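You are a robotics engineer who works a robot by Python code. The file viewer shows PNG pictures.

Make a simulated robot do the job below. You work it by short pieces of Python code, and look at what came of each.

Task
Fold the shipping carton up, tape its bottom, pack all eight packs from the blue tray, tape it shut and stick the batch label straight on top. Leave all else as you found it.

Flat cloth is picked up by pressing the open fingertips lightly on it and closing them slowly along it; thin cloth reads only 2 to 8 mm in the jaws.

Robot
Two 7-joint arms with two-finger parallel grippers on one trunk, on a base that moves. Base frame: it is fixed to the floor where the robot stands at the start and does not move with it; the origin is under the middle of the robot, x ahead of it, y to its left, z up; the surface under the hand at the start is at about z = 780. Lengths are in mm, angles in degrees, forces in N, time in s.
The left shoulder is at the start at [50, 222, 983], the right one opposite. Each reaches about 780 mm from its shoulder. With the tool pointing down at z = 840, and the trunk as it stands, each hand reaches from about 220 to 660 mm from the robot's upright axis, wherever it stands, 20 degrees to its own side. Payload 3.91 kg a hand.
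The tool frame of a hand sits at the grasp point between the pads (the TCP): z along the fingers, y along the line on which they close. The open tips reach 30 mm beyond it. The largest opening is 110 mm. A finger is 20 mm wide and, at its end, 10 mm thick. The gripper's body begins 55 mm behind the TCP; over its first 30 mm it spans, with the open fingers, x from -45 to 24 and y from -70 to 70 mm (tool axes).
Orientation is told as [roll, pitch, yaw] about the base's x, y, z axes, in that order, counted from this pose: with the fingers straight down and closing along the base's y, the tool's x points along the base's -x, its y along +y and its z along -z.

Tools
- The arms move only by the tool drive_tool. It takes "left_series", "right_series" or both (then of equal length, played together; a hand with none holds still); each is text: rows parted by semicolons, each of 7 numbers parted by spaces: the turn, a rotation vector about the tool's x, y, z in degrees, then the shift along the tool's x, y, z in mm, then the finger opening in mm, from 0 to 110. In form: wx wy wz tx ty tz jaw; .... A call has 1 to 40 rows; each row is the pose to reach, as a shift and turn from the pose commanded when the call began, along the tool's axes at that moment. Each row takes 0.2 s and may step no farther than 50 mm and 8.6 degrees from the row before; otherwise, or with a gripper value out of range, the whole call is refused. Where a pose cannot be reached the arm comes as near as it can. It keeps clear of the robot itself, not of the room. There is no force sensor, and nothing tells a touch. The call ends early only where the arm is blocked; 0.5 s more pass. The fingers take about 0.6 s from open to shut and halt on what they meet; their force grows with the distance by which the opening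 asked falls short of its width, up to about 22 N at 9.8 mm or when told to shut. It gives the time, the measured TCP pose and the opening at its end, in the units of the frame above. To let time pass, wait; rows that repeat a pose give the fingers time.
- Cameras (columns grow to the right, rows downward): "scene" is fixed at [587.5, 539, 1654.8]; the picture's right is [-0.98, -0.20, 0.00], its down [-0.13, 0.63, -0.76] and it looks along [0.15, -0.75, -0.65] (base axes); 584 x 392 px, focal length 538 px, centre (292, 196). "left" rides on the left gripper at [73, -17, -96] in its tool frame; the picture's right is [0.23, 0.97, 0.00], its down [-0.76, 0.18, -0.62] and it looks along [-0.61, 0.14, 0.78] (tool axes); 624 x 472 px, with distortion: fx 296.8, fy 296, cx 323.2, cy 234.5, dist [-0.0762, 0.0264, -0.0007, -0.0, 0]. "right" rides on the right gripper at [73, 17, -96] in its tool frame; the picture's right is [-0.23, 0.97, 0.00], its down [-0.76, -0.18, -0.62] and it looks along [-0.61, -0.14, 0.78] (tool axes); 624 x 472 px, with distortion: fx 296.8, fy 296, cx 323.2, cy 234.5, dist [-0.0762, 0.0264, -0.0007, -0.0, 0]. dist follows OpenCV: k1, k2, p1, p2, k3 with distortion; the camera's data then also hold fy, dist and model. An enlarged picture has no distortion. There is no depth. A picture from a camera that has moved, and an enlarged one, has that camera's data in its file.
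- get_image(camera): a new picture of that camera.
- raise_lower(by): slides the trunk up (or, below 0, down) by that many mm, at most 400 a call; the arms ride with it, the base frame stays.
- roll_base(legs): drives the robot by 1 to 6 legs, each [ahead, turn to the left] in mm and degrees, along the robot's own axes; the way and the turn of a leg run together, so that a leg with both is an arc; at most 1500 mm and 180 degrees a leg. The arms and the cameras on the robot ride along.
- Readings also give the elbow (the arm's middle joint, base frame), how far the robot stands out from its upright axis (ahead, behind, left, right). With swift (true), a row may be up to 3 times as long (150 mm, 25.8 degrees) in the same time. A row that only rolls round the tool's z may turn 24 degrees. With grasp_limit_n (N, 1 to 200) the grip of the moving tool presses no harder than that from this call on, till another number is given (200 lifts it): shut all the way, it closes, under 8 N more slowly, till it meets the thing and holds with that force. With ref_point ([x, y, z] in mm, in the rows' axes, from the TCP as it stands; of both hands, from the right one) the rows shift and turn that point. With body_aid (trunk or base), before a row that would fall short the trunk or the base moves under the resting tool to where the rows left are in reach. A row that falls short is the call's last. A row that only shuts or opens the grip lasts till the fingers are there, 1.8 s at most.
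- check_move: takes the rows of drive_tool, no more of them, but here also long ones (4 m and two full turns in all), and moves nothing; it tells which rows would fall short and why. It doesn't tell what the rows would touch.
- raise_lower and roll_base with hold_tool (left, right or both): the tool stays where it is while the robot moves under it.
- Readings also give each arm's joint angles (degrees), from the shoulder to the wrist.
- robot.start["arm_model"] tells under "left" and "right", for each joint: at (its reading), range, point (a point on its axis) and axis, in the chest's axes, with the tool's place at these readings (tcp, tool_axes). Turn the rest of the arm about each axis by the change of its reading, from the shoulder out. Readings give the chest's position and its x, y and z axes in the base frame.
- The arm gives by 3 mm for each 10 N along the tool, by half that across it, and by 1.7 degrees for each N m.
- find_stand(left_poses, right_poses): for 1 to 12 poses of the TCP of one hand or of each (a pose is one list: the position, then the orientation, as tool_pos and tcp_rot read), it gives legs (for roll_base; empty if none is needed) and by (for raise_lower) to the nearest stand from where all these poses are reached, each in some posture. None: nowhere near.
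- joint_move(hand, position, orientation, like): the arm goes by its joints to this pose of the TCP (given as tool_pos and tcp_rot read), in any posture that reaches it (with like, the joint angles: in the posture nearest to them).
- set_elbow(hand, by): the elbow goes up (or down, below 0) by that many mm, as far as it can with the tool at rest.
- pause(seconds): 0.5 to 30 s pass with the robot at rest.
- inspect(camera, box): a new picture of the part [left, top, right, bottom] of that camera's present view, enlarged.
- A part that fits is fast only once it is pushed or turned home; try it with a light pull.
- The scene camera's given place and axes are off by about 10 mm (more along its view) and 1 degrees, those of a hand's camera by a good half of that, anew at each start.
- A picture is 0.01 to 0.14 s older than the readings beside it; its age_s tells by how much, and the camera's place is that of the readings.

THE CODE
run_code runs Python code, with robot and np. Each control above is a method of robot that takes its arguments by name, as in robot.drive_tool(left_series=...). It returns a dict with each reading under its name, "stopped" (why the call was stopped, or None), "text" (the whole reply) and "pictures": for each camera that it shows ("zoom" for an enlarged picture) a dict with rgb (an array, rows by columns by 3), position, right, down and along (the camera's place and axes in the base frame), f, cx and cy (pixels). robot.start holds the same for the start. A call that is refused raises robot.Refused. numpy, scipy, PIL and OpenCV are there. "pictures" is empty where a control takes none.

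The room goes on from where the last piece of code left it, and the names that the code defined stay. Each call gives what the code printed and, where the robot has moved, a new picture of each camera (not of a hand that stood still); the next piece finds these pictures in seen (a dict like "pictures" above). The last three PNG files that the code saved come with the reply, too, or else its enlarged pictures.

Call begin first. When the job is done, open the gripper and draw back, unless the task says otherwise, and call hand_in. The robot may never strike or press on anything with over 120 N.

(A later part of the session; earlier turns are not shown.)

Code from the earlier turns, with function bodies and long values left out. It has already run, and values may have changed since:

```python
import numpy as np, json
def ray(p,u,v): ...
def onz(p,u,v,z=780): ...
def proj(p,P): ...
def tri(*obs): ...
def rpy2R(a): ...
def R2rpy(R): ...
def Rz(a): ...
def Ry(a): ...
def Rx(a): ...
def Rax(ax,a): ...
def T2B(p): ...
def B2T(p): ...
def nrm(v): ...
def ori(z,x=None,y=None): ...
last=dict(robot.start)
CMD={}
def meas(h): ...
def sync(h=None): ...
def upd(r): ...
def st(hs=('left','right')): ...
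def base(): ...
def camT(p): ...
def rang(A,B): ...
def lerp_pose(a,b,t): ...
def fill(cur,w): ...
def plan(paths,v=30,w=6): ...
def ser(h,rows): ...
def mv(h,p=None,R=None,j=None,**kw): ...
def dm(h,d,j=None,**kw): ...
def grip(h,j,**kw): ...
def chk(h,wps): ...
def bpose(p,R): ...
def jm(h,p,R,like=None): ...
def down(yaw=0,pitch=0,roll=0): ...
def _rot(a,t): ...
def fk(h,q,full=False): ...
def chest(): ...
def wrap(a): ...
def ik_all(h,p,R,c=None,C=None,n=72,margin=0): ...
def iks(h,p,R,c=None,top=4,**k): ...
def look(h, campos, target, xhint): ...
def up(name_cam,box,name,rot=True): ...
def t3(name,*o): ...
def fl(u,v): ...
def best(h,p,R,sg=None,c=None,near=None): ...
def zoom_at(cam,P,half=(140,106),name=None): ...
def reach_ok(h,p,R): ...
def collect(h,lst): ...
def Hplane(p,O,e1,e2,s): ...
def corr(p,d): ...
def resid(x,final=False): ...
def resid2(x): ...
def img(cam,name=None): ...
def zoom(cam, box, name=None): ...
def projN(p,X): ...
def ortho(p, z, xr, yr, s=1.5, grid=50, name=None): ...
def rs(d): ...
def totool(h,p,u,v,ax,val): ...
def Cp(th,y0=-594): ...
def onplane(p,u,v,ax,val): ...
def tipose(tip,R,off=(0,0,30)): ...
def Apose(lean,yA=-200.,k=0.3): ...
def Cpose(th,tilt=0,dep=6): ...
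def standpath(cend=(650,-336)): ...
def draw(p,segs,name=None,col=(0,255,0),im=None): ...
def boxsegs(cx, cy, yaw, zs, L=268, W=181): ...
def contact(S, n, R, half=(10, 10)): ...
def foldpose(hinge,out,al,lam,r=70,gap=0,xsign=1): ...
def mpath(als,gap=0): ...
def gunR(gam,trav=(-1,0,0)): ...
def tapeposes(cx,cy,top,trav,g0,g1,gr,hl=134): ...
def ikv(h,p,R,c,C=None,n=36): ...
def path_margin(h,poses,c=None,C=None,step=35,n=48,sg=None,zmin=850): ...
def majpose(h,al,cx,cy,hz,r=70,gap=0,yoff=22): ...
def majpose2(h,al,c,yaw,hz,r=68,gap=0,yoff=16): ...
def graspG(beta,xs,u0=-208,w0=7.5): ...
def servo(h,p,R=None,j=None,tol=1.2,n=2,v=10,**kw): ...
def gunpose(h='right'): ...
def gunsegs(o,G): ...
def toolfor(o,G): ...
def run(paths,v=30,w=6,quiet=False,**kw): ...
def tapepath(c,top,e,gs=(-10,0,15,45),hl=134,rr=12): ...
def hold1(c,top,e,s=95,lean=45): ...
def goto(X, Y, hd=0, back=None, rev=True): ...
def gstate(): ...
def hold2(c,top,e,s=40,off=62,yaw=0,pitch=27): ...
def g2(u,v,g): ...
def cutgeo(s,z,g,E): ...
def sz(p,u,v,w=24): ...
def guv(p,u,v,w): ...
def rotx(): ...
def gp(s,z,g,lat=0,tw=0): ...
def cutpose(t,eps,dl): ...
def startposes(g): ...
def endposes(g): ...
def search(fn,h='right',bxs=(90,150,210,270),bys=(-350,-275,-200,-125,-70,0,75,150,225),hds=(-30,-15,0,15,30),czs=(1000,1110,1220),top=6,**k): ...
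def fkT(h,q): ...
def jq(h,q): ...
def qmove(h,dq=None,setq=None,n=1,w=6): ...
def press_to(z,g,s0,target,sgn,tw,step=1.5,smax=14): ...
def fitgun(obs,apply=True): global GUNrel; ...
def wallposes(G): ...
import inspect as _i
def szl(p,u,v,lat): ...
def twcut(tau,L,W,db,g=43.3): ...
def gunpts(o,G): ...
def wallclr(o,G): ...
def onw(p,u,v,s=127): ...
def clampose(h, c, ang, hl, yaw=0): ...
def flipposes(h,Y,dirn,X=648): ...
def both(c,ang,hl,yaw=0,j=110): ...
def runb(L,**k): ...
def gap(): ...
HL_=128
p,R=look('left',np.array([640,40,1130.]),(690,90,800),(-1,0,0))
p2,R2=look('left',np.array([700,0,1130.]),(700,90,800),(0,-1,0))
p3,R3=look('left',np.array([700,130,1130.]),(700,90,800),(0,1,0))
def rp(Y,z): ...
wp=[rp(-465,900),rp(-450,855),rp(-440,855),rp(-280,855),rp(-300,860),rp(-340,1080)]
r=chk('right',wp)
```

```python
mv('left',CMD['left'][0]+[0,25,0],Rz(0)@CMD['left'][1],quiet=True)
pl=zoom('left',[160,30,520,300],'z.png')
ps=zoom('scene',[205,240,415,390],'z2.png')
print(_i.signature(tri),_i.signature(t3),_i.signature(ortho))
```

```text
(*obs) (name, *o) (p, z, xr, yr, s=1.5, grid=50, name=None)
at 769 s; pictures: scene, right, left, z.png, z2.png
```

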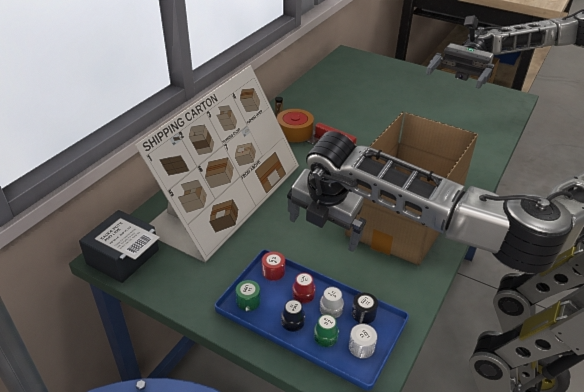

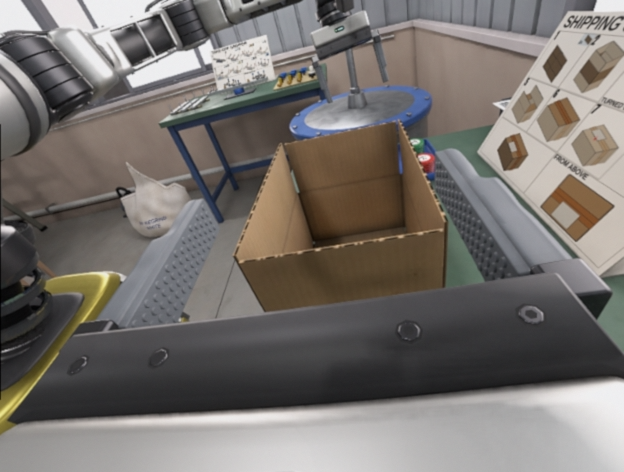

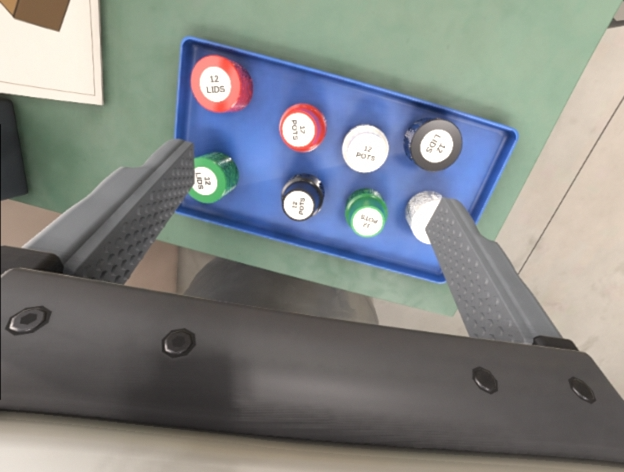

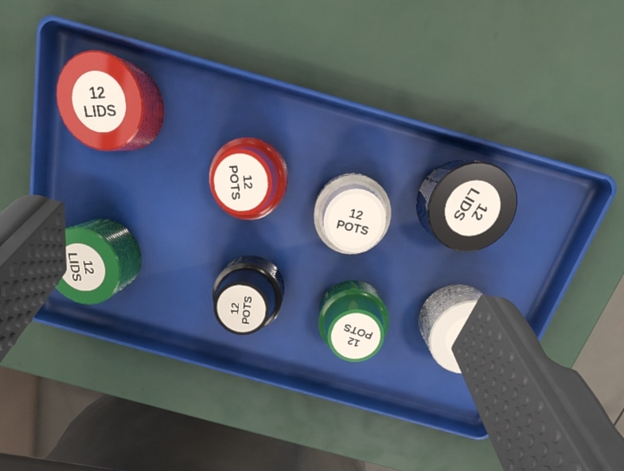

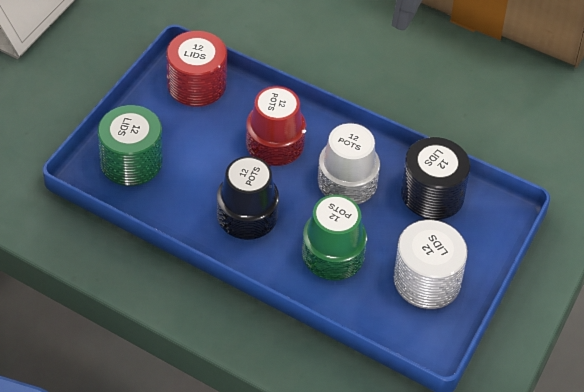

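```python
obs={'rL':((99,101),(196,51)),'gL':((83,267),(129,128)),'rP':((241,181),(277,103)),'kP':((241,308),(249,174)),'wP':((355,221),(351,141)),'gP':((355,335),(336,214)),'kL':((474,207),(438,161))}
PK={}
for k,(a,b) in obs.items():
    r=tri((pl,*a),(ps,*b)); print(k,r); PK[k]=np.array(r[0] if isinstance(r,tuple) else r)
PK['wL']=onz(ps,433,246,PK['kL'][2]); print(PK['wL'])
print('lid dia',np.linalg.norm(onz(pl,433,200,824)-onz(pl,516,212,824)), np.linalg.norm(onz(ps,398,244,824)-onz(ps,467,248,824)),np.linalg.norm(onz(ps,167,50,824)-onz(ps,227,54,824)))
print('pot rim dia',np.linalg.norm(onz(pl,314,213,808)-onz(pl,391,213,808)),np.linalg.norm(onz(ps,303,240,808)-onz(ps,367,244,808)),'top',np.linalg.norm(onz(ps,313,213,836)-onz(ps,362,216,836)))
for nm,uv in [('a',(172,26)),('b',(549,195)),('c',(452,388)),('d',(44,172))]: print(nm,onz(ps,*uv,797))
```

```text
rL (array([825.3,  40.7, 819.8]), [0.3, 0.3])
gL (array([824.8, 138.5, 820.8]), [0.5, 0.5])
rP (array([736.7,  60.3, 827.2]), [0.3, 0.3])
kP (array([719.1, 133.6, 828.9]), [0.0, 0.0])
wP (array([668. ,  64.3, 828.4]), [0.9, 0.9])
gP (array([645.7, 131. , 828.3]), [0.6, 0.6])
kL (array([604.4,  39.9, 820.4]), [1.4, 1.4])
[575.5 113.9 820.4]
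lid dia 47.50981567106857 49.582718743611295 49.63600317377537
pot rim dia 46.966420530075645 47.05554670136721 top 35.495694073913626
a [871.1   8.4 797. ]
b [524.4   7.7 797. ]
c [520.3 195.8 797. ]
d [868.6 193.4 797. ]
at 769 s; pictures: none, as the robot has not moved
```

```python
print(tri((pl,611,181),(ps,548,196)), tri((pl,46,20),(ps,172,26)))
run({'right':[(np.array([620,-720,1130.]),None,None)],'left':[(np.array([640,60,1120.]),None,None)]},v=30,quiet=True)
r=upd(robot.roll_base(legs=[[-200,0],[0,44],[262,0],[0,-44],[70,0]])); sync(); base(); print(r['stopped']); st()
```

```text
(array([524.5,   5.3, 794. ]), [1.3, 1.3]) (array([871.1,   7.5, 795.7]), [0.6, 0.6])
base T [ 267.4 -199.2] hd 0.5 chest [ 264.1 -199.9 1161.9] trunk [-403.0, 79.0] out [500.0, 293.0, 559.0, 577.0] t 779.0
None
left p [ 691.1  244.9 1119.2] err [0. 0. 0.] aerr 0.0 z [0.13, -0.23, -0.96] x [0.01, -0.97, 0.24] w 110.0 q [116, 75, -95, 83, 107, -101, 103] elb [397, 308, 1201]
right p [ 675.2 -538.8 1128.7] err [0. 0. 0.] aerr 0.0 z [-0.01, 1.0, -0.0] x [-0.0, 0.0, 1.0] w 110.0 q [74, 80, -76, 80, -2, 90, -93] elb [391, -711, 1146]
at 779 s; pictures: scene, right, left
```

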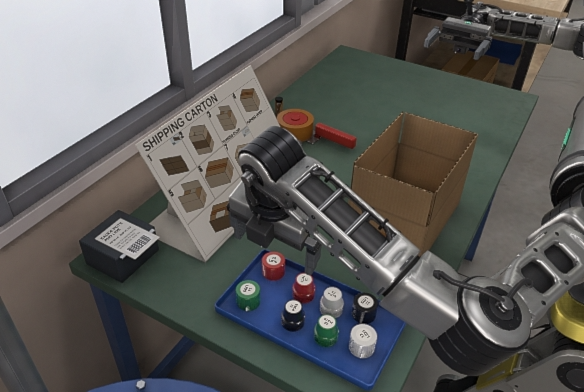

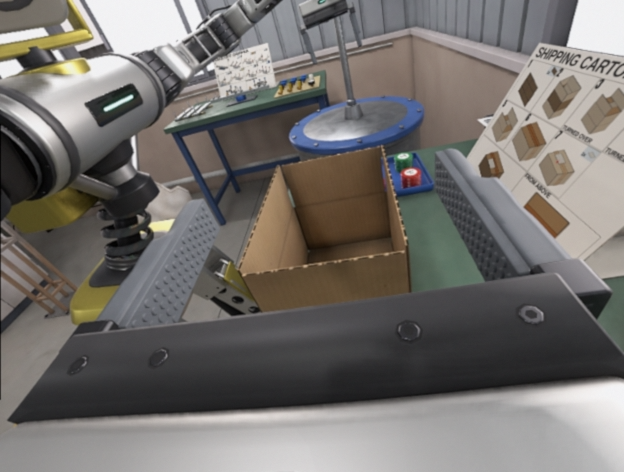

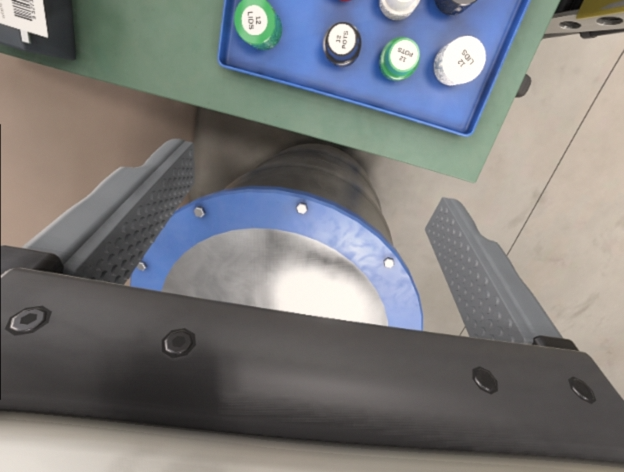

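```python
c,C=chest()
for nm,p in [('rL',(825,41,830)),('gL',(825,138,830)),('wL',(575,114,830)),('boxR',(683,-334,833)),('boxR hi',(683,-334,1060)),('boxL',(613,-226,833))]:
    s=nm+': '
    for yaw in (-90,0,90,180):
        o=ikv('left',p,down(yaw),c,C,72)
        if o is None: s+=' %d none;'%yaw; continue
        Q,M,E=o; k=np.where(Q[:,5]<0)[0]
        if not len(k): s+=' %d -;'%yaw; continue
        i=k[np.argmin(np.abs(Q[k,0]-90)+np.abs(Q[k,2]+100))]; s+=' %d:%s'%(yaw,np.round(Q[i,[1,3,4,5,6]]).astype(int).tolist())
    print(s)
p,R=look('left',np.array([648,-300,1200.]),(648,-275,800),(0,-1,0)); print(p)
mv('left',p,R,v=35)
pl=img('left','l.png'); ps=zoom('scene',[330,95,500,275],'z2.png')
```

```text
rL:  -90:[29, 58, 92, -71, -61] 0:[29, 58, 92, -71, 29] 90:[29, 58, 92, -71, 119] 180:[29, 58, 92, -71, -151]
gL:  -90:[37, 52, 95, -70, -75] 0:[37, 52, 95, -70, 15] 90:[37, 52, 95, -70, 105] 180:[37, 52, 95, -70, -165]
wL:  -90:[76, 124, 70, -67, -38] 0:[76, 124, 70, -67, 52] 90:[76, 124, 70, -67, 142] 180:[76, 124, 70, -67, -128]
boxR:  -90:[-15, 57, 82, -77, -16] 0:[-15, 57, 82, -77, 74] 90:[-15, 57, 82, -77, 164] 180:[-15, 57, 82, -77, -106]
boxR hi:  -90:[-13, 62, 113, -87, -17] 0:[-13, 62, 113, -87, 73] 90:[-13, 62, 113, -87, 163] 180:[-13, 62, 113, -87, -107]
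boxL:  -90:[10, 98, 74, -79, 1] 0:[10, 98, 74, -79, 91] 90:[9, 98, 54, -99, 171] 180:[10, 98, 74, -79, -89]
[ 643.5 -275.7 1080.7]
left p [ 645.8 -279.5 1083.4] err [ 2.3 -3.8  2.7] aerr 0.1 z [0.13, -0.42, -0.9] x [0.0, -0.9, 0.43] w 110.0 q [128, 12, -112, 105, 121, -45, 172] elb [550, 69, 1335]
at 782 s; pictures: scene, right, left, l.png, z2.png
```

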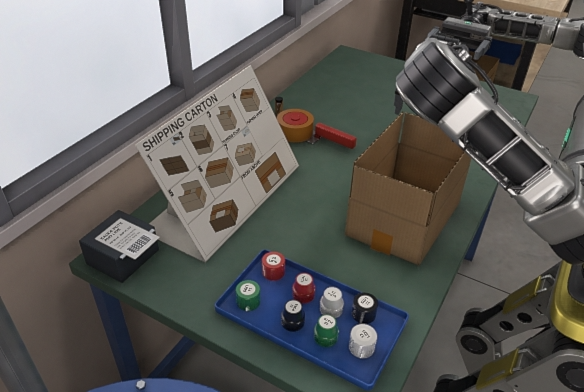

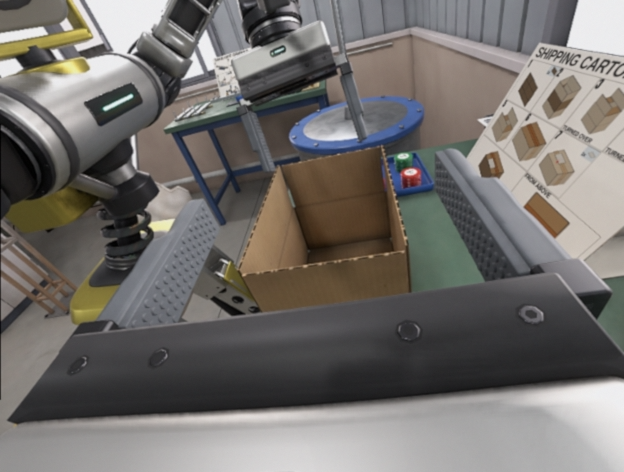

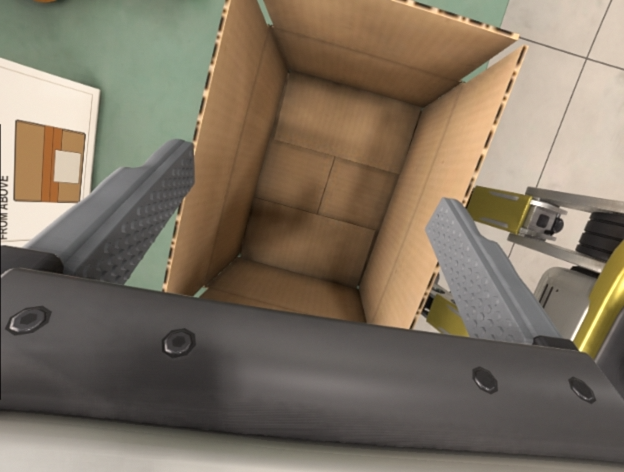

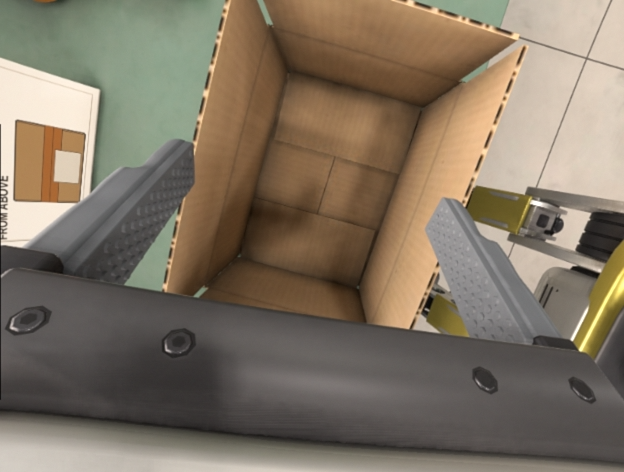

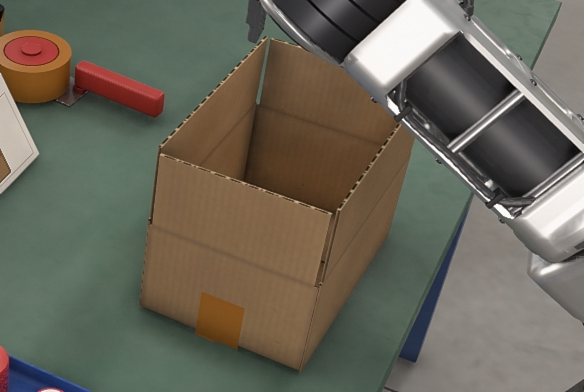

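```python
pl=zoom('left',[150,0,550,320],'z.png')
pl0=img('left')
for nm,uv,z in [('floor far R',(289,72),786),('floor near R',(421,107),786),('floor near L',(360,288),786),('floor far L',(242,256),786),('minorR far',(275,139),786),('minorR near',(400,174),786),('minorL far',(256,198),786),('minorL near',(380,230),786),('rim far R',(271,25),900),('rim near R',(463,83),900),('rim far L',(208,290),900),('top near R',(526,46),992),('top minor near R',(518,37),989),('top far',(229,2),992),('top far2',(167,288),992),('top near2',(412,327),992)]:
    print(nm,onz(pl0,*uv,z))
for nm,uv,z in [('S far-left top',(160,148),992),('S near-left top',(336,211),992),('S far-right top',(267,39),992),('S far-left bot',(142,306),780),('S near-left bot',(301,371),780),('S near-left rim',(319,286),900),('S far-left rim',(148,224),900)]:
    print(nm,onz(ps,*uv,z))
```

```text
floor far R [ 728.9 -405.2  786. ]
floor near R [ 553.  -408.9  786. ]
floor near L [ 557.8 -148.2  786. ]
floor far L [ 735.2 -149.4  786. ]
minorR far [ 726.4 -319.5  786. ]
minorR near [ 553.1 -319.4  786. ]
minorL far [ 733.5 -236.3  786. ]
minorL near [ 556.  -238.6  786. ]
rim far R [ 731.7 -410.4  900. ]
rim near R [ 548.3 -409.2  900. ]
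rim far L [ 738.6 -143.7  900. ]
top near R [ 548.4 -406.3  992. ]
top minor near R [ 553.8 -411.3  989. ]
top far [ 733.4 -381.8  992. ]
top far2 [ 740.3 -185.2  992. ]
top near2 [ 556.2 -204.8  992. ]
S far-left top [ 740.9 -151.4  992. ]
S near-left top [ 560.5 -149.   992. ]
S far-right top [ 729.7 -401.3  992. ]
S far-left bot [ 740.8 -148.5  780. ]
S near-left bot [ 557.5 -148.5  780. ]
S near-left rim [ 559.4 -147.1  900. ]
S far-left rim [ 741.9 -143.6  900. ]
at 782 s; pictures: z.png
```

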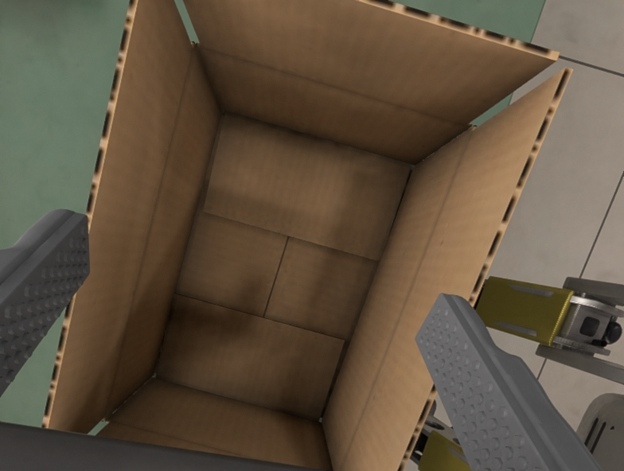

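```python
BC=np.array([645,-278.,0]); BY=-1.6
def bp(s,lat,z): return BC+Rz(BY)@np.array([lat,s,0.])+[0,0,z]
left_=set(PK)
def pick_yaw(k,j=66,lo=-170,hi=10):
    zt=800 if k[1]=='L' else 789; best_=None
    for yaw in range(lo,hi+1,5):
        R=down(yaw); P_=np.array([PK[k]+R[:,0]*x+R[:,1]*sg*y for sg in (1,-1) for x in (-10,0,10) for y in (j/2,j/2+8,j/2+16)])
        d=min([np.linalg.norm(P_[:,:2]-PK[m][:2],axis=1).min()-24.5 for m in left_ if m!=k]+[25])
        if zt<798: d=min(d,P_[:,1].min()-12+6,190-P_[:,1].max()+6,P_[:,0].min()-528+6,865-P_[:,0].max()+6)
        sc=min(d,14)-0.02*abs(yaw+90)
        if best_ is None or sc>best_[0]: best_=(sc,yaw,d)
    return best_[1:]
cur_yaw=[90]
def yawpath(p0,p1,y0,y1,j):
    n=max(1,int(np.ceil(abs(y1-y0)/60)))
    return [(np.array(p0)+(np.array(p1)-p0)*(i+1)/n,down(y0+(y1-y0)*(i+1)/n),j) for i in range(n)]
def hover(k,j=66):
    yaw,d=pick_yaw(k,j); print(k,'yaw',yaw,'clr %.1f'%d)
    p0=CMD['left'][0]; p1=np.array([*PK[k][:2],1040.])
    run({'left':yawpath(p0,p1,cur_yaw[0],yaw,j)+[(np.array([*PK[k][:2],885.]),down(yaw),j)]},v=40,w=8); cur_yaw[0]=yaw
mv('left',np.array([660,-200,1080.]),down(70),66,v=30,quiet=True); cur_yaw=[70]
hover('rL')
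pl=img('left'); 
def circ3(c,r): a=np.linspace(0,2*np.pi,25); P_=[np.array(c)+[r*np.cos(t),r*np.sin(t),0] for t in a]; return list(zip(P_[:-1],P_[1:]))
draw(pl,sum([circ3(PK[k],24.5 if k[1]=='L' else 17.5) for k in left_],[]),'l.png');
```

```text
rL yaw -90 clr 16.2
left p [825.9  39.8 888.6] err [ 0.6 -0.9  3.6] aerr 0.2 z [-0.0, -0.0, -1.0] x [-0.0, 1.0, -0.0] w 66.3 q [90, 31, -108, 63, 98, -74, -60] elb [577, 165, 1157]
at 790 s; pictures: scene, right, left, l.png
```

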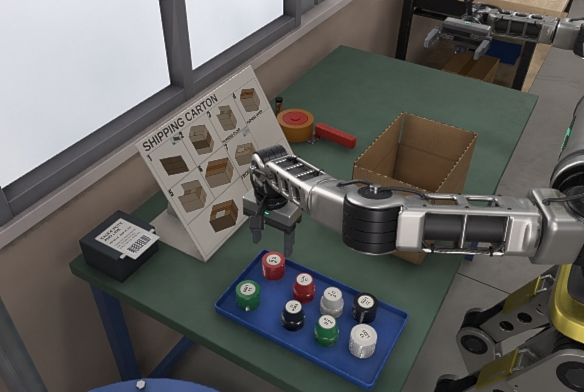

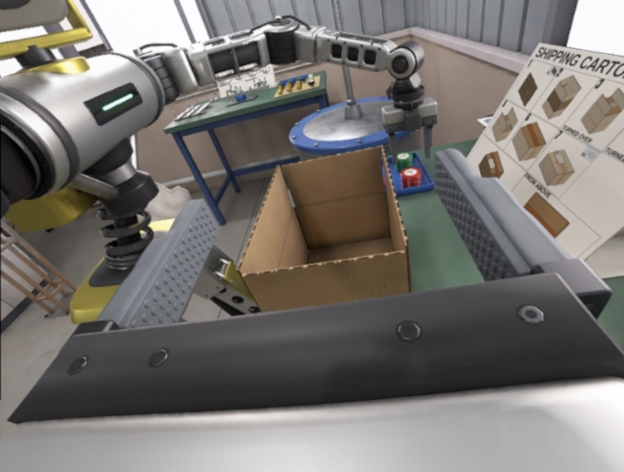

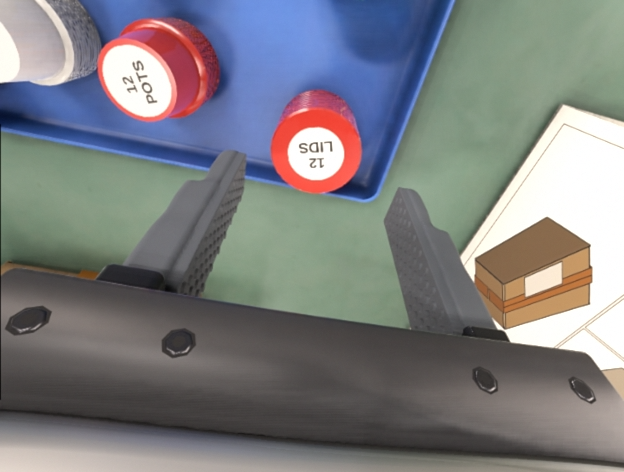

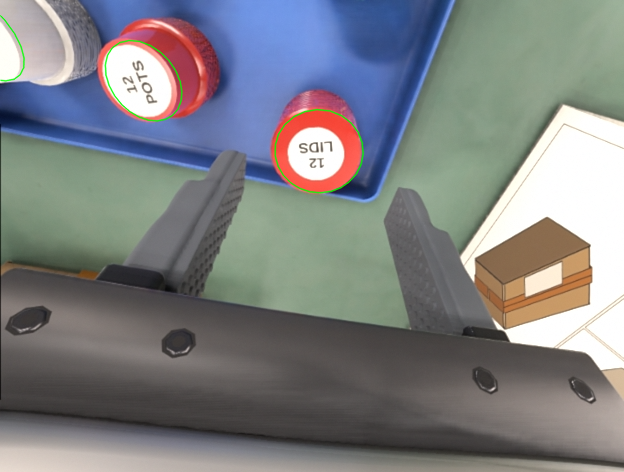

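```python
ZP={}
def take(k,j=66):
    z=829 if k[1]=='L' else 819
    run({'left':[(np.array([*PK[k][:2],z+12.]),None,j)]},v=15,quiet=True)
    run({'left':[(np.array([*PK[k][:2],z]),None,j)]},v=5,quiet=True)
    run({'left':[(None,None,x) for x in (56,50,45,39,39)]},quiet=True)
    ZP[k]=meas('left')[0][2]; print(k,'held at',meas('left')[0],'w',last['left_width'])
    run({'left':[(np.array([*PK[k][:2],z+30.]),None,39)]},v=10,quiet=True)
    print('w',last['left_width']); left_.discard(k)
def carry(k,s,lat,yaw):
    p1=np.array([*PK[k][:2],1065.]); 
    run({'left':[(p1,None,39)]+yawpath(p1,bp(s,lat,1065),cur_yaw[0],yaw+BY,39)},v=35,w=7); cur_yaw[0]=yaw+BY
take('rL'); carry('rL',-50,29,0)
chk('left',[(bp(-50,29,833),None,39)]);
```

```text
rL held at [826.2  40.4 830.3] w 48.1
w 48.1
left p [ 674.5 -330.6 1067.9] err [ 1.9 -1.8  2.9] aerr 0.2 z [-0.0, -0.0, -1.0] x [-1.0, 0.03, 0.0] w 48.1 q [115, -13, -103, 66, 120, -84, 72] elb [575, -59, 1276]
every row is in reach
at 799 s; pictures: scene, left
```

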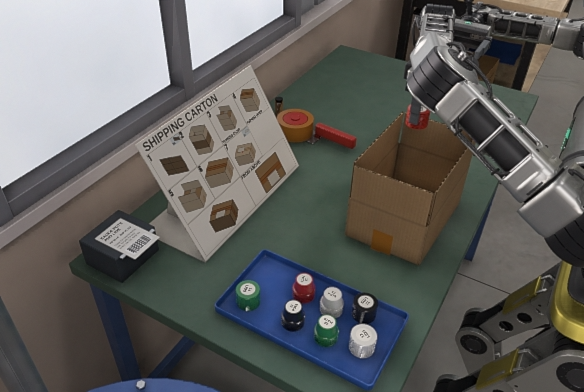

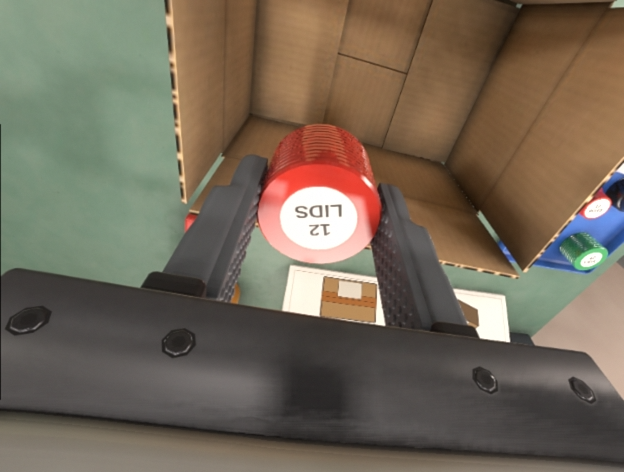

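```python
mv('left',bp(-48,28,945),v=20)
zoom('right',[200,60,460,320],'z.png')
mv('left',bp(-48,28,860),v=12)
zoom('scene',[320,60,520,280],'z2.png')
```

```text
left p [ 673.9 -327.   946. ] err [ 2.3 -0.2  1. ] aerr 0.2 z [-0.0, -0.0, -1.0] x [-1.0, 0.03, 0.0] w 48.1 q [104, -14, -113, 70, 113, -71, 75] elb [590, -63, 1223]
left p [ 672.8 -327.   861.4] err [ 1.1 -0.2  1.4] aerr 0.2 z [0.0, 0.0, -1.0] x [-1.0, 0.03, -0.0] w 48.1 q [93, -16, -118, 66, 105, -66, 76] elb [595, -72, 1169]
at 803 s; pictures: scene, right, left, z.png, z2.png
```

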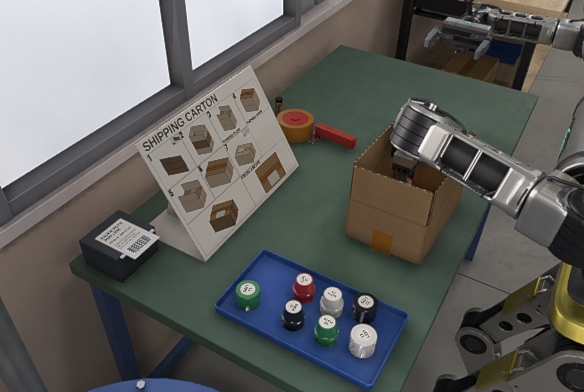

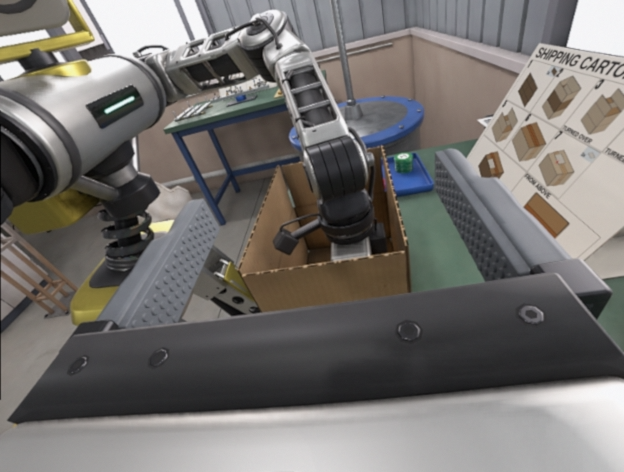

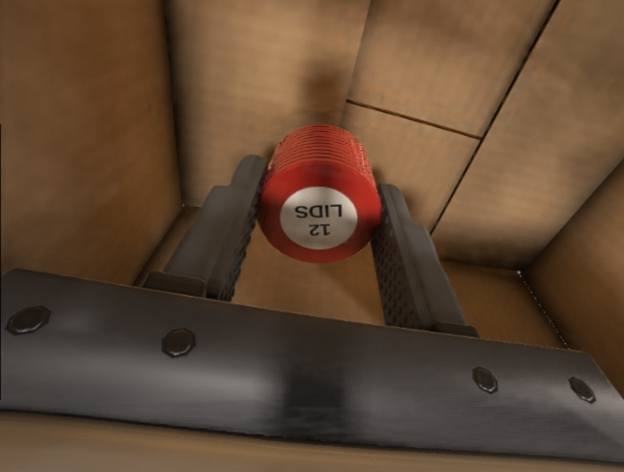

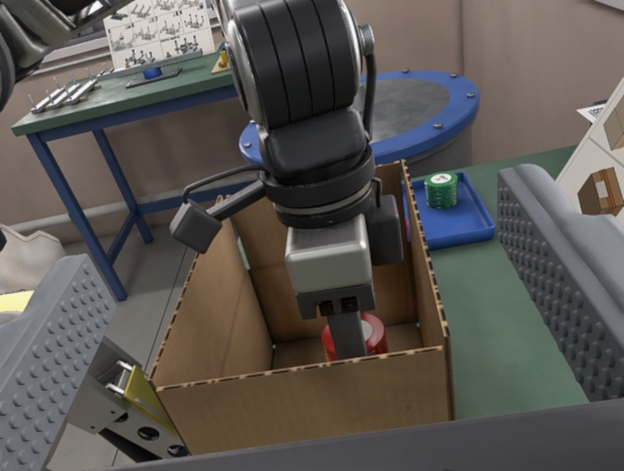

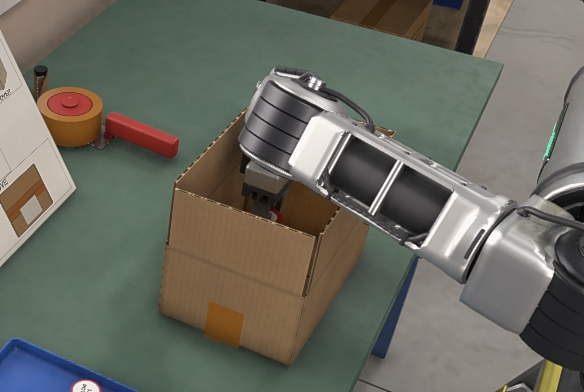

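```python
def setdown(k,s,lat,dz):
    z=ZP[k]+dz
    mv('left',bp(s,lat,z+10),v=18,quiet=True)
    b=np.clip(meas('left')[0][2]-(z+10),-2,3)
    mv('left',bp(s,lat,z-b),v=3,quiet=True); print('set',meas('left')[0],'want z',z,'w',last['left_width'])
    run({'left':[(None,None,x) for x in (46,50,54,60,60)]},quiet=True)
def shove(s,lat,s_end=103):
    sg=np.sign(s)
    run({'left':[(bp(s,lat,875),None,60),(bp(sg*6,lat,875),None,0),(None,None,0)]},v=20,quiet=True)
    run({'left':[(bp(sg*6,lat,826),None,0)]},v=12,quiet=True)
    se=s_end-24.5-55-13
    run({'left':[(bp(sg*(6+(se-6)*j/110),lat,826),None,j) for j in np.linspace(10,110,11)]+[(None,None,110)]},quiet=True)
    run({'left':[(bp(sg*6,lat,826),None,60),(None,None,60)]},quiet=True)
setdown('rL',-48,28,3.5)
img('left','l.png')
shove(-48,28)
mv('left',bp(-6,28,900),v=20)
```

```text
set [ 672.6 -326.8  835.3] want z 833.8 w 48.1
left p [ 674.  -284.9  902.9] err [ 1.1 -0.1  2.9] aerr 0.4 z [0.0, -0.01, -1.0] x [-1.0, 0.03, -0.0] w 59.7 q [96, -5, -111, 78, 101, -70, 78] elb [607, -21, 1186]
at 814 s; pictures: scene, right, left, l.png
```

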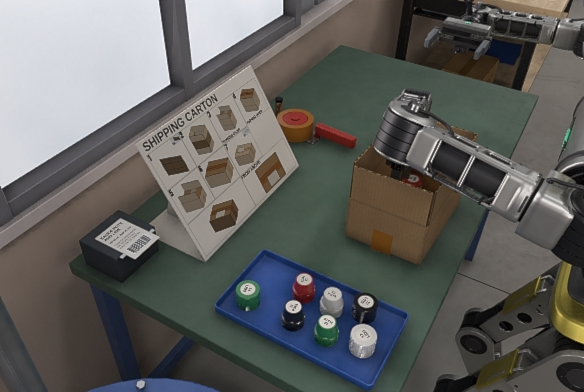

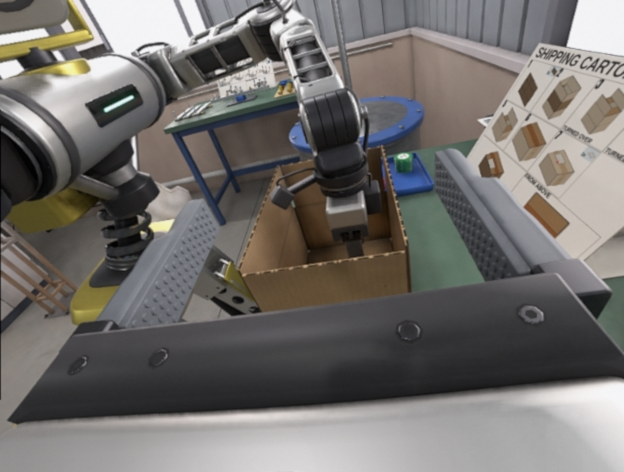

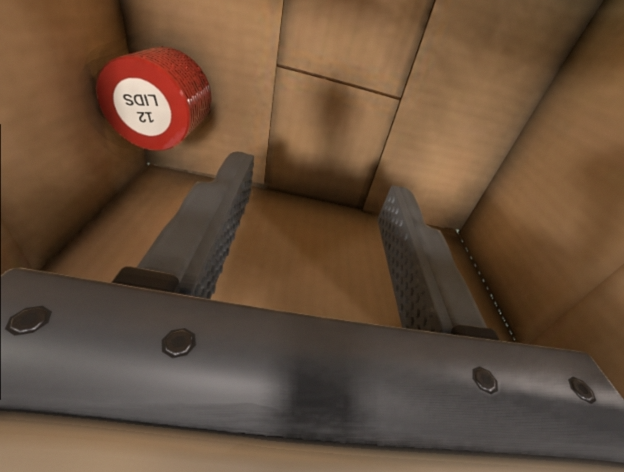

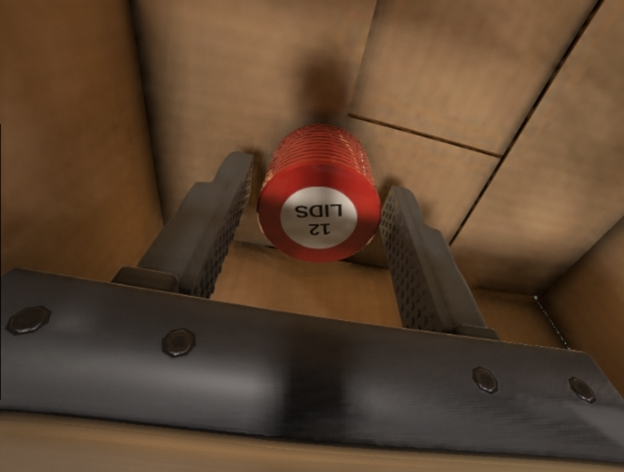

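```python
def inbox(P): r=Rz(-BY)@(np.array(P)-BC); return np.round([r[1],r[0]],1)
pl=img('left'); print('rL s,lat',inbox(onz(pl,142,107,824)))
def out():
    p=CMD['left'][0].copy(); p[2]=1060; mv('left',p,v=30,quiet=True)
out(); hover('gL'); take('gL'); carry('gL',48,28,0); setdown('gL',48,28,3.5); shove(48,28); mv('left',bp(0,28,930),v=20)
```

```text
rL s,lat [-107.4   29.9]
gL yaw -90 clr 25.0
left p [827.9 136.4 884.2] err [ 3.1 -2.1 -0.8] aerr 0.4 z [0.01, -0.0, -1.0] x [-0.0, 1.0, -0.0] w 65.7 q [86, 40, -102, 57, 96, -76, -73] elb [555, 200, 1144]
gL held at [824.7 138.7 831.2] w 47.9
w 47.9
left p [ 675.5 -229.7 1068.1] err [1.2 1.1 3.1] aerr 0.2 z [-0.0, -0.0, -1.0] x [-1.0, 0.03, 0.0] w 47.9 q [113, 7, -100, 87, 113, -85, 74] elb [588, 46, 1277]
set [ 674.5 -231.8  835.2] want z 834.7 w 47.9
left p [ 675.6 -278.1  931. ] err [2.6 0.7 1. ] aerr 0.2 z [0.0, -0.0, -1.0] x [-1.0, 0.03, -0.0] w 60.1 q [100, -3, -110, 81, 103, -72, 78] elb [607, -10, 1209]
at 843 s; pictures: scene, right, left
```

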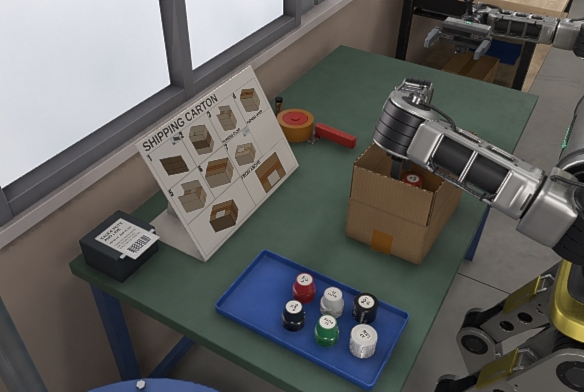

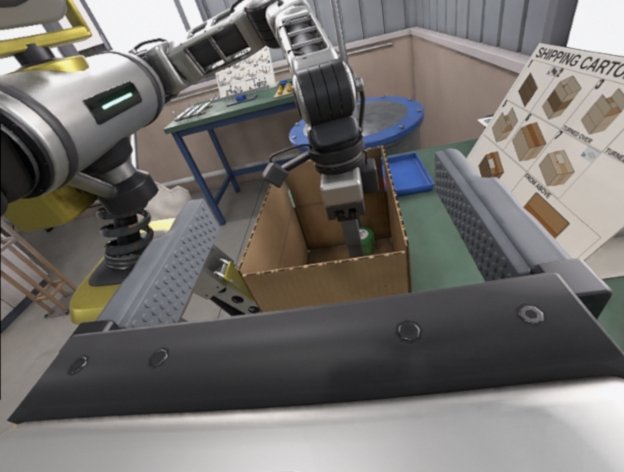

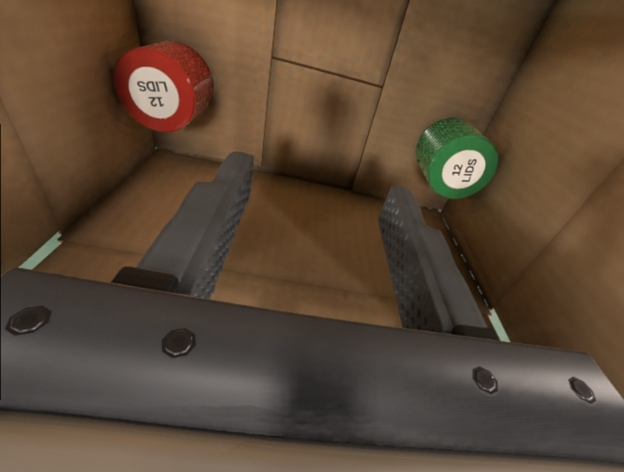

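```python
pl=img('left'); print('gL s,lat',inbox(onz(pl,464,167,824)),'rL',inbox(onz(pl,154,92,824)))
out(); hover('wL'); take('wL'); carry('wL',48,-28,-180); mv('left',bp(48,-28,900),v=18)
zoom('right',[200,60,460,320],'z.png')
```

```text
gL s,lat [107.3  30.9] rL [-106.8   29. ]
wL yaw -120 clr 15.5
left p [577.5 113.3 887.9] err [ 2.  -0.6  2.9] aerr 0.2 z [-0.0, -0.0, -1.0] x [0.5, 0.87, -0.0] w 65.9 q [85, 80, -104, 128, 78, -76, -70] elb [384, 314, 1154]
wL held at [577.3 113.1 830.2] w 48.4
w 48.4
left p [ 619.4 -230.2 1067.5] err [ 1.  -0.9  2.5] aerr 0.5 z [-0.0, -0.01, -1.0] x [1.0, -0.03, -0.0] w 48.4 q [105, 10, -87, 100, 105, -92, -92] elb [601, 59, 1237]
left p [ 619.8 -228.6  901.4] err [1.4 0.7 1.4] aerr 0.2 z [-0.0, -0.0, -1.0] x [1.0, -0.03, -0.0] w 48.4 q [89, 9, -103, 101, 87, -77, -90] elb [609, 54, 1154]
at 859 s; pictures: scene, right, left, z.png
```

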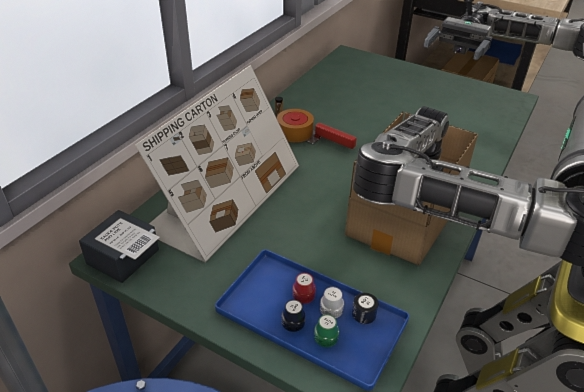

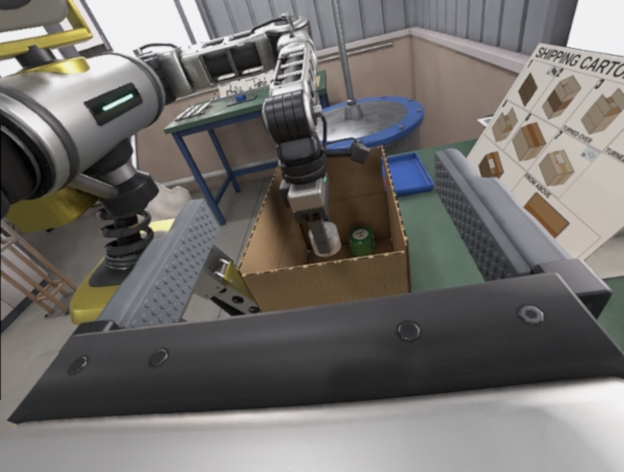

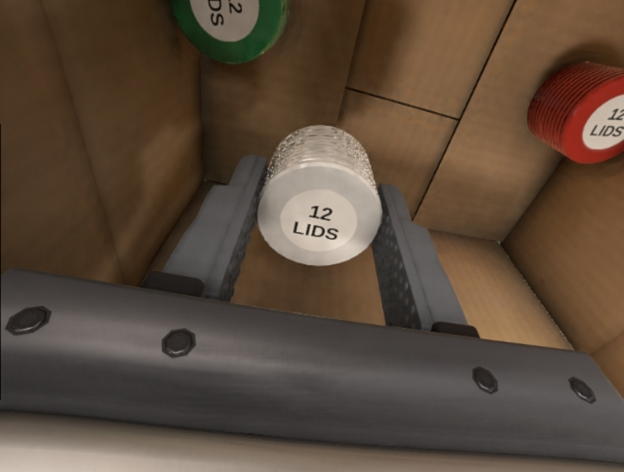

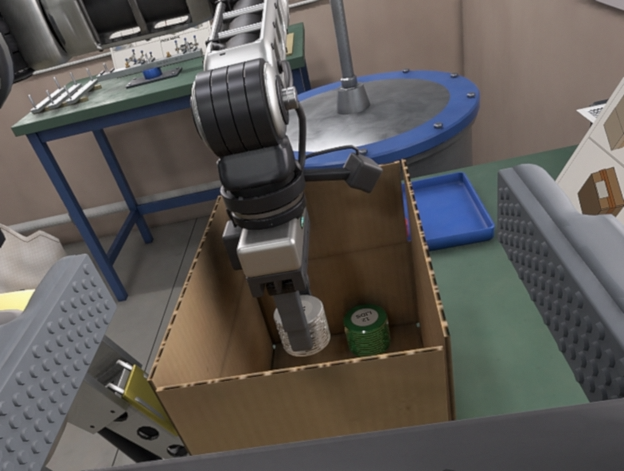

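```python
setdown('wL',48,-28,3.5); shove(48,-28,101); out()
hover('kL'); take('kL'); carry('kL',-48,-28,-180); setdown('kL',-48,-28,3.5); shove(-48,-28,101); mv('left',bp(0,-28,950),v=20)
```

```text
set [ 619.1 -229.4  834.9] want z 833.7 w 48.4
kL yaw -115 clr 14.5
left p [603.9  40.1 886.1] err [-0.5  0.2  1.1] aerr 0.2 z [0.0, -0.0, -1.0] x [0.42, 0.91, -0.0] w 66.3 q [86, 63, -104, 125, 78, -76, -51] elb [463, 280, 1146]
kL held at [604.5  38.2 830. ] w 47.8
w 47.8
left p [ 617.  -326.3 1065.2] err [ 1.3 -1.1  0.2] aerr 0.1 z [-0.0, -0.0, -1.0] x [1.0, -0.03, 0.0] w 47.8 q [104, -9, -87, 81, 104, -93, -92] elb [594, -38, 1234]
set [ 615.9 -326.1  833.7] want z 833.5 w 47.8
left p [ 616.4 -278.3  950.1] err [-0.7 -1.1  0.1] aerr 0.2 z [0.0, 0.0, -1.0] x [1.0, -0.02, 0.0] w 60.0 q [96, 0, -99, 94, 95, -80, -89] elb [610, 7, 1188]
at 900 s; pictures: scene, right, left
```

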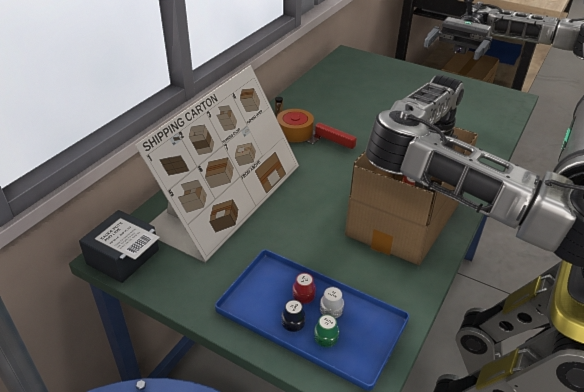

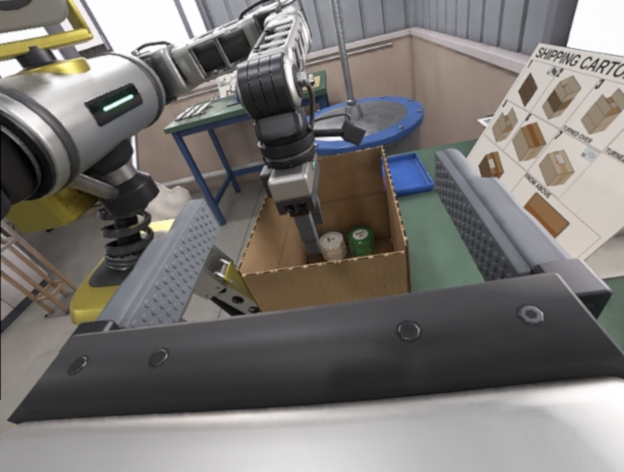

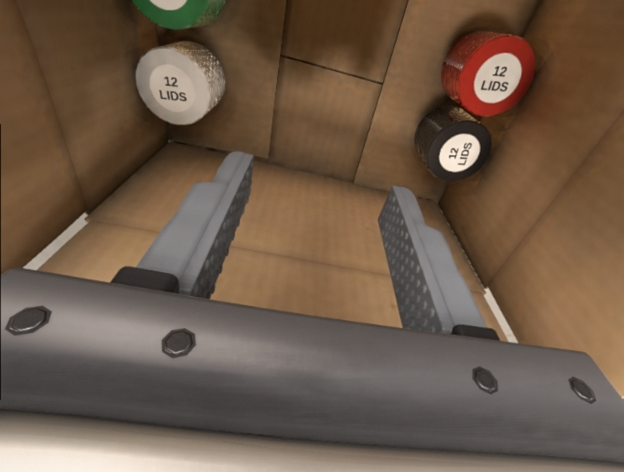

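```python
pl=img('left'); print('wL',inbox(onz(pl,171,88,824)),'kL',inbox(onz(pl,459,153,824)),'rL',inbox(onz(pl,498,79,824)))
out(); hover('gP',64)
pl=img('left'); draw(pl,sum([circ3(PK[k],17.5) for k in left_],[]),'l.png')
take('gP',64)
```

```text
wL [106.8 -29. ] kL [-108.   -25.6] rL [-107.7   29.1]
gP yaw -45 clr 16.0
left p [644.6 131.  883.8] err [-1.1  0.  -1.2] aerr 0.3 z [0.0, -0.0, -1.0] x [-0.71, 0.71, -0.01] w 64.3 q [97, 70, -115, 112, 85, -72, -4] elb [428, 297, 1167]
gP held at [644.8 131.7 820.4] w 45.9
w 45.9
at 912 s; pictures: scene, right, left, l.png
```

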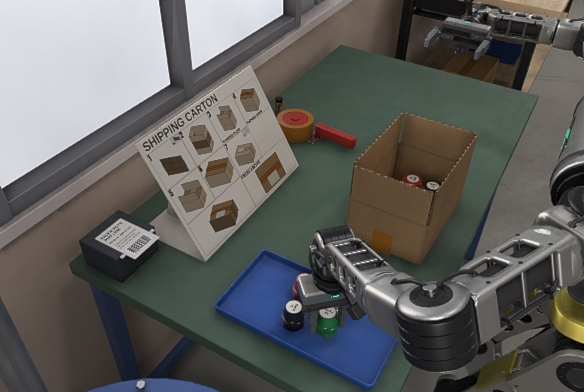

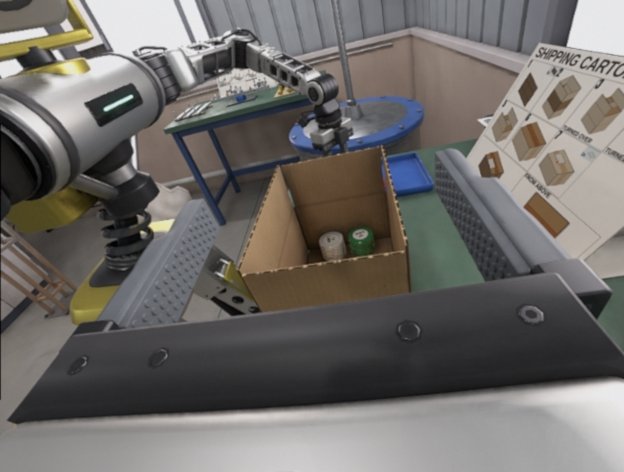

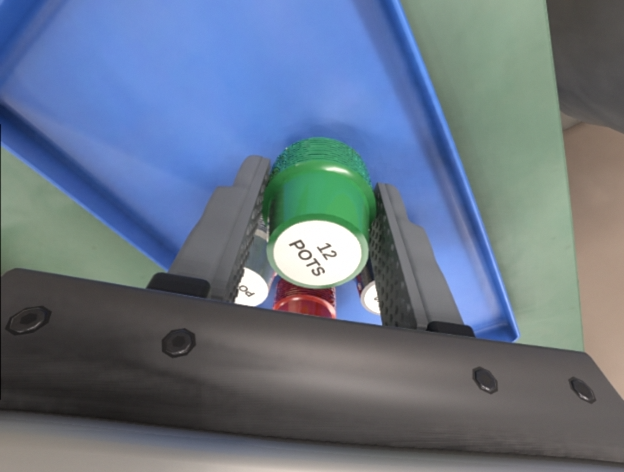

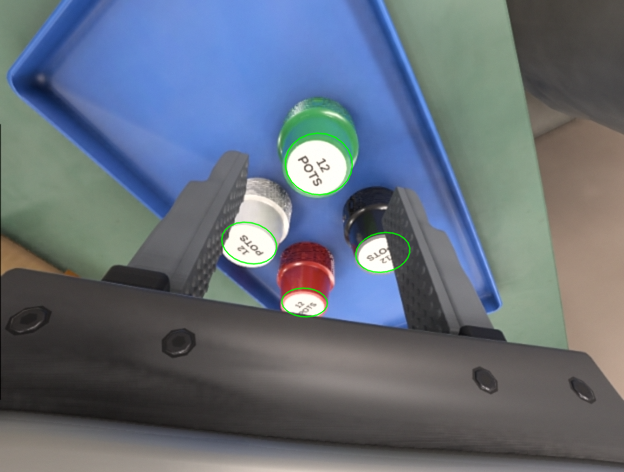

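```python
carry('gP',0,29,0); setdown('gP',0,29,0.8); out()
hover('wP',64); take('wP',64); carry('wP',0,-29,-180); setdown('wP',0,-29,0.8); mv('left',bp(0,-29,950),v=15)
```

```text
left p [ 674.8 -278.1 1068.9] err [0.8 0.7 3.9] aerr 0.3 z [0.0, -0.0, -1.0] x [-1.0, 0.02, -0.0] w 45.9 q [113, -2, -100, 78, 115, -85, 75] elb [587, -4, 1277]
set [ 673.4 -279.3  820.2] want z 821.1999999999999 w 45.9
wP yaw -140 clr 15.1
left p [668.   63.9 887.2] err [ 0.  -0.4  2.2] aerr 0.2 z [-0.0, -0.0, -1.0] x [0.77, 0.64, -0.0] w 64.1 q [87, 59, -104, 110, 83, -75, -88] elb [480, 270, 1150]
wP held at [668.5  64.3 819.4] w 45.5
w 45.5
left p [ 616.8 -276.2 1066.2] err [0.8 1.  1.2] aerr 0.3 z [-0.0, 0.0, -1.0] x [1.0, -0.02, -0.0] w 45.5 q [104, 1, -88, 92, 104, -92, -90] elb [599, 11, 1241]
set [ 617.8 -278.5  822.5] want z 820.1999999999999 w 45.5
left p [ 616.6 -279.1  953.3] err [ 0.6 -1.9  3.3] aerr 0.2 z [0.0, -0.0, -1.0] x [1.0, -0.02, 0.0] w 59.4 q [95, 0, -98, 94, 94, -81, -89] elb [610, 8, 1185]
at 947 s; pictures: scene, right, left
```

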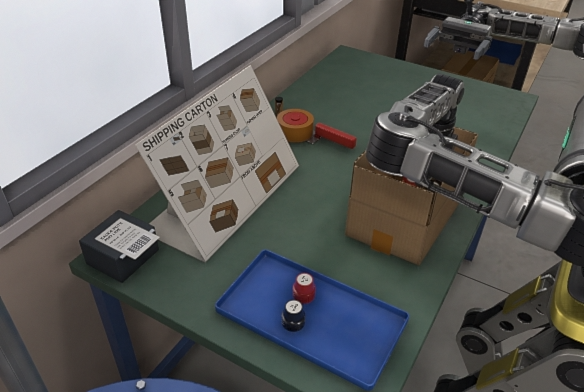

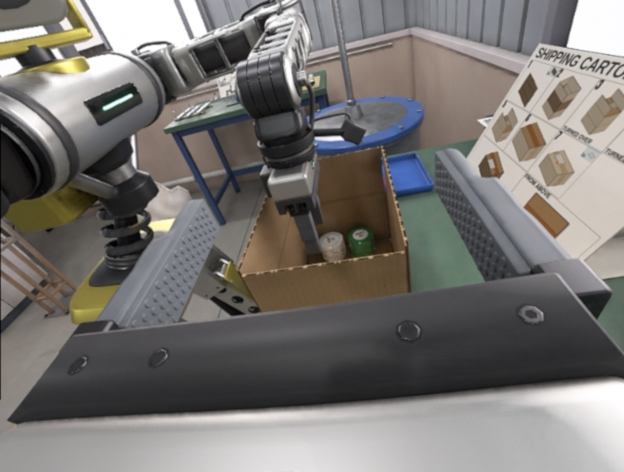

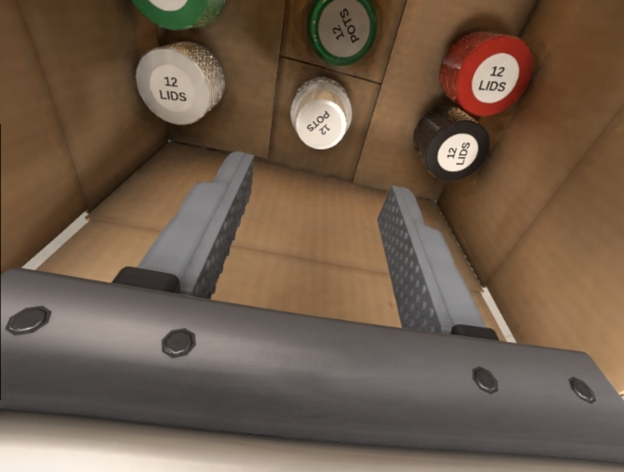

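```python
out(); hover('rP',64); take('rP',64); carry('rP',-56,0,-90); mv('left',bp(-56,0,880),v=18,quiet=True); img('left','l.png')
setdown('rP',-56,0,3.5); out()
hover('kP',64); take('kP',64); carry('kP',56,0,80); mv('left',bp(56,0,880),v=18)
```

```text
rP yaw -90 clr 25.0
left p [737.4  59.5 886.9] err [ 0.7 -0.8  1.9] aerr 0.2 z [0.0, 0.0, -1.0] x [-0.0, 1.0, 0.0] w 63.6 q [88, 49, -104, 92, 88, -74, -46] elb [521, 239, 1160]
rP held at [737.5  60.8 821.2] w 45.6
w 45.6
left p [ 645.7 -334.2 1066.1] err [ 2.3 -0.3  1.1] aerr 0.3 z [-0.0, 0.0, -1.0] x [0.02, 1.0, 0.0] w 45.6 q [107, -11, -92, 72, 108, -90, -9] elb [589, -52, 1250]
set [ 644.6 -334.5  825.5] want z 824.7 w 45.6
kP yaw -90 clr 25.0
left p [719.8 134.  887.8] err [0.6 0.5 2.8] aerr 0.1 z [-0.0, 0.0, -1.0] x [-0.0, 1.0, 0.0] w 63.8 q [87, 60, -104, 94, 88, -74, -56] elb [479, 273, 1158]
kP held at [717.9 132.1 821.1] w 45.4
w 45.4
left p [ 648.8 -223.1 1066.5] err [ 2.2 -1.   1.5] aerr 0.4 z [0.0, 0.0, -1.0] x [-0.2, -0.98, -0.0] w 45.4 q [116, 9, -102, 95, 114, -81, 159] elb [585, 53, 1295]
left p [ 648.6 -223.3  880.5] err [ 2.  -1.2  0.5] aerr 0.2 z [0.0, -0.0, -1.0] x [-0.2, -0.98, 0.0] w 45.4 q [98, 4, -118, 95, 97, -62, 165] elb [609, 30, 1208]
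at 988 s; pictures: scene, right, left, l.png
```

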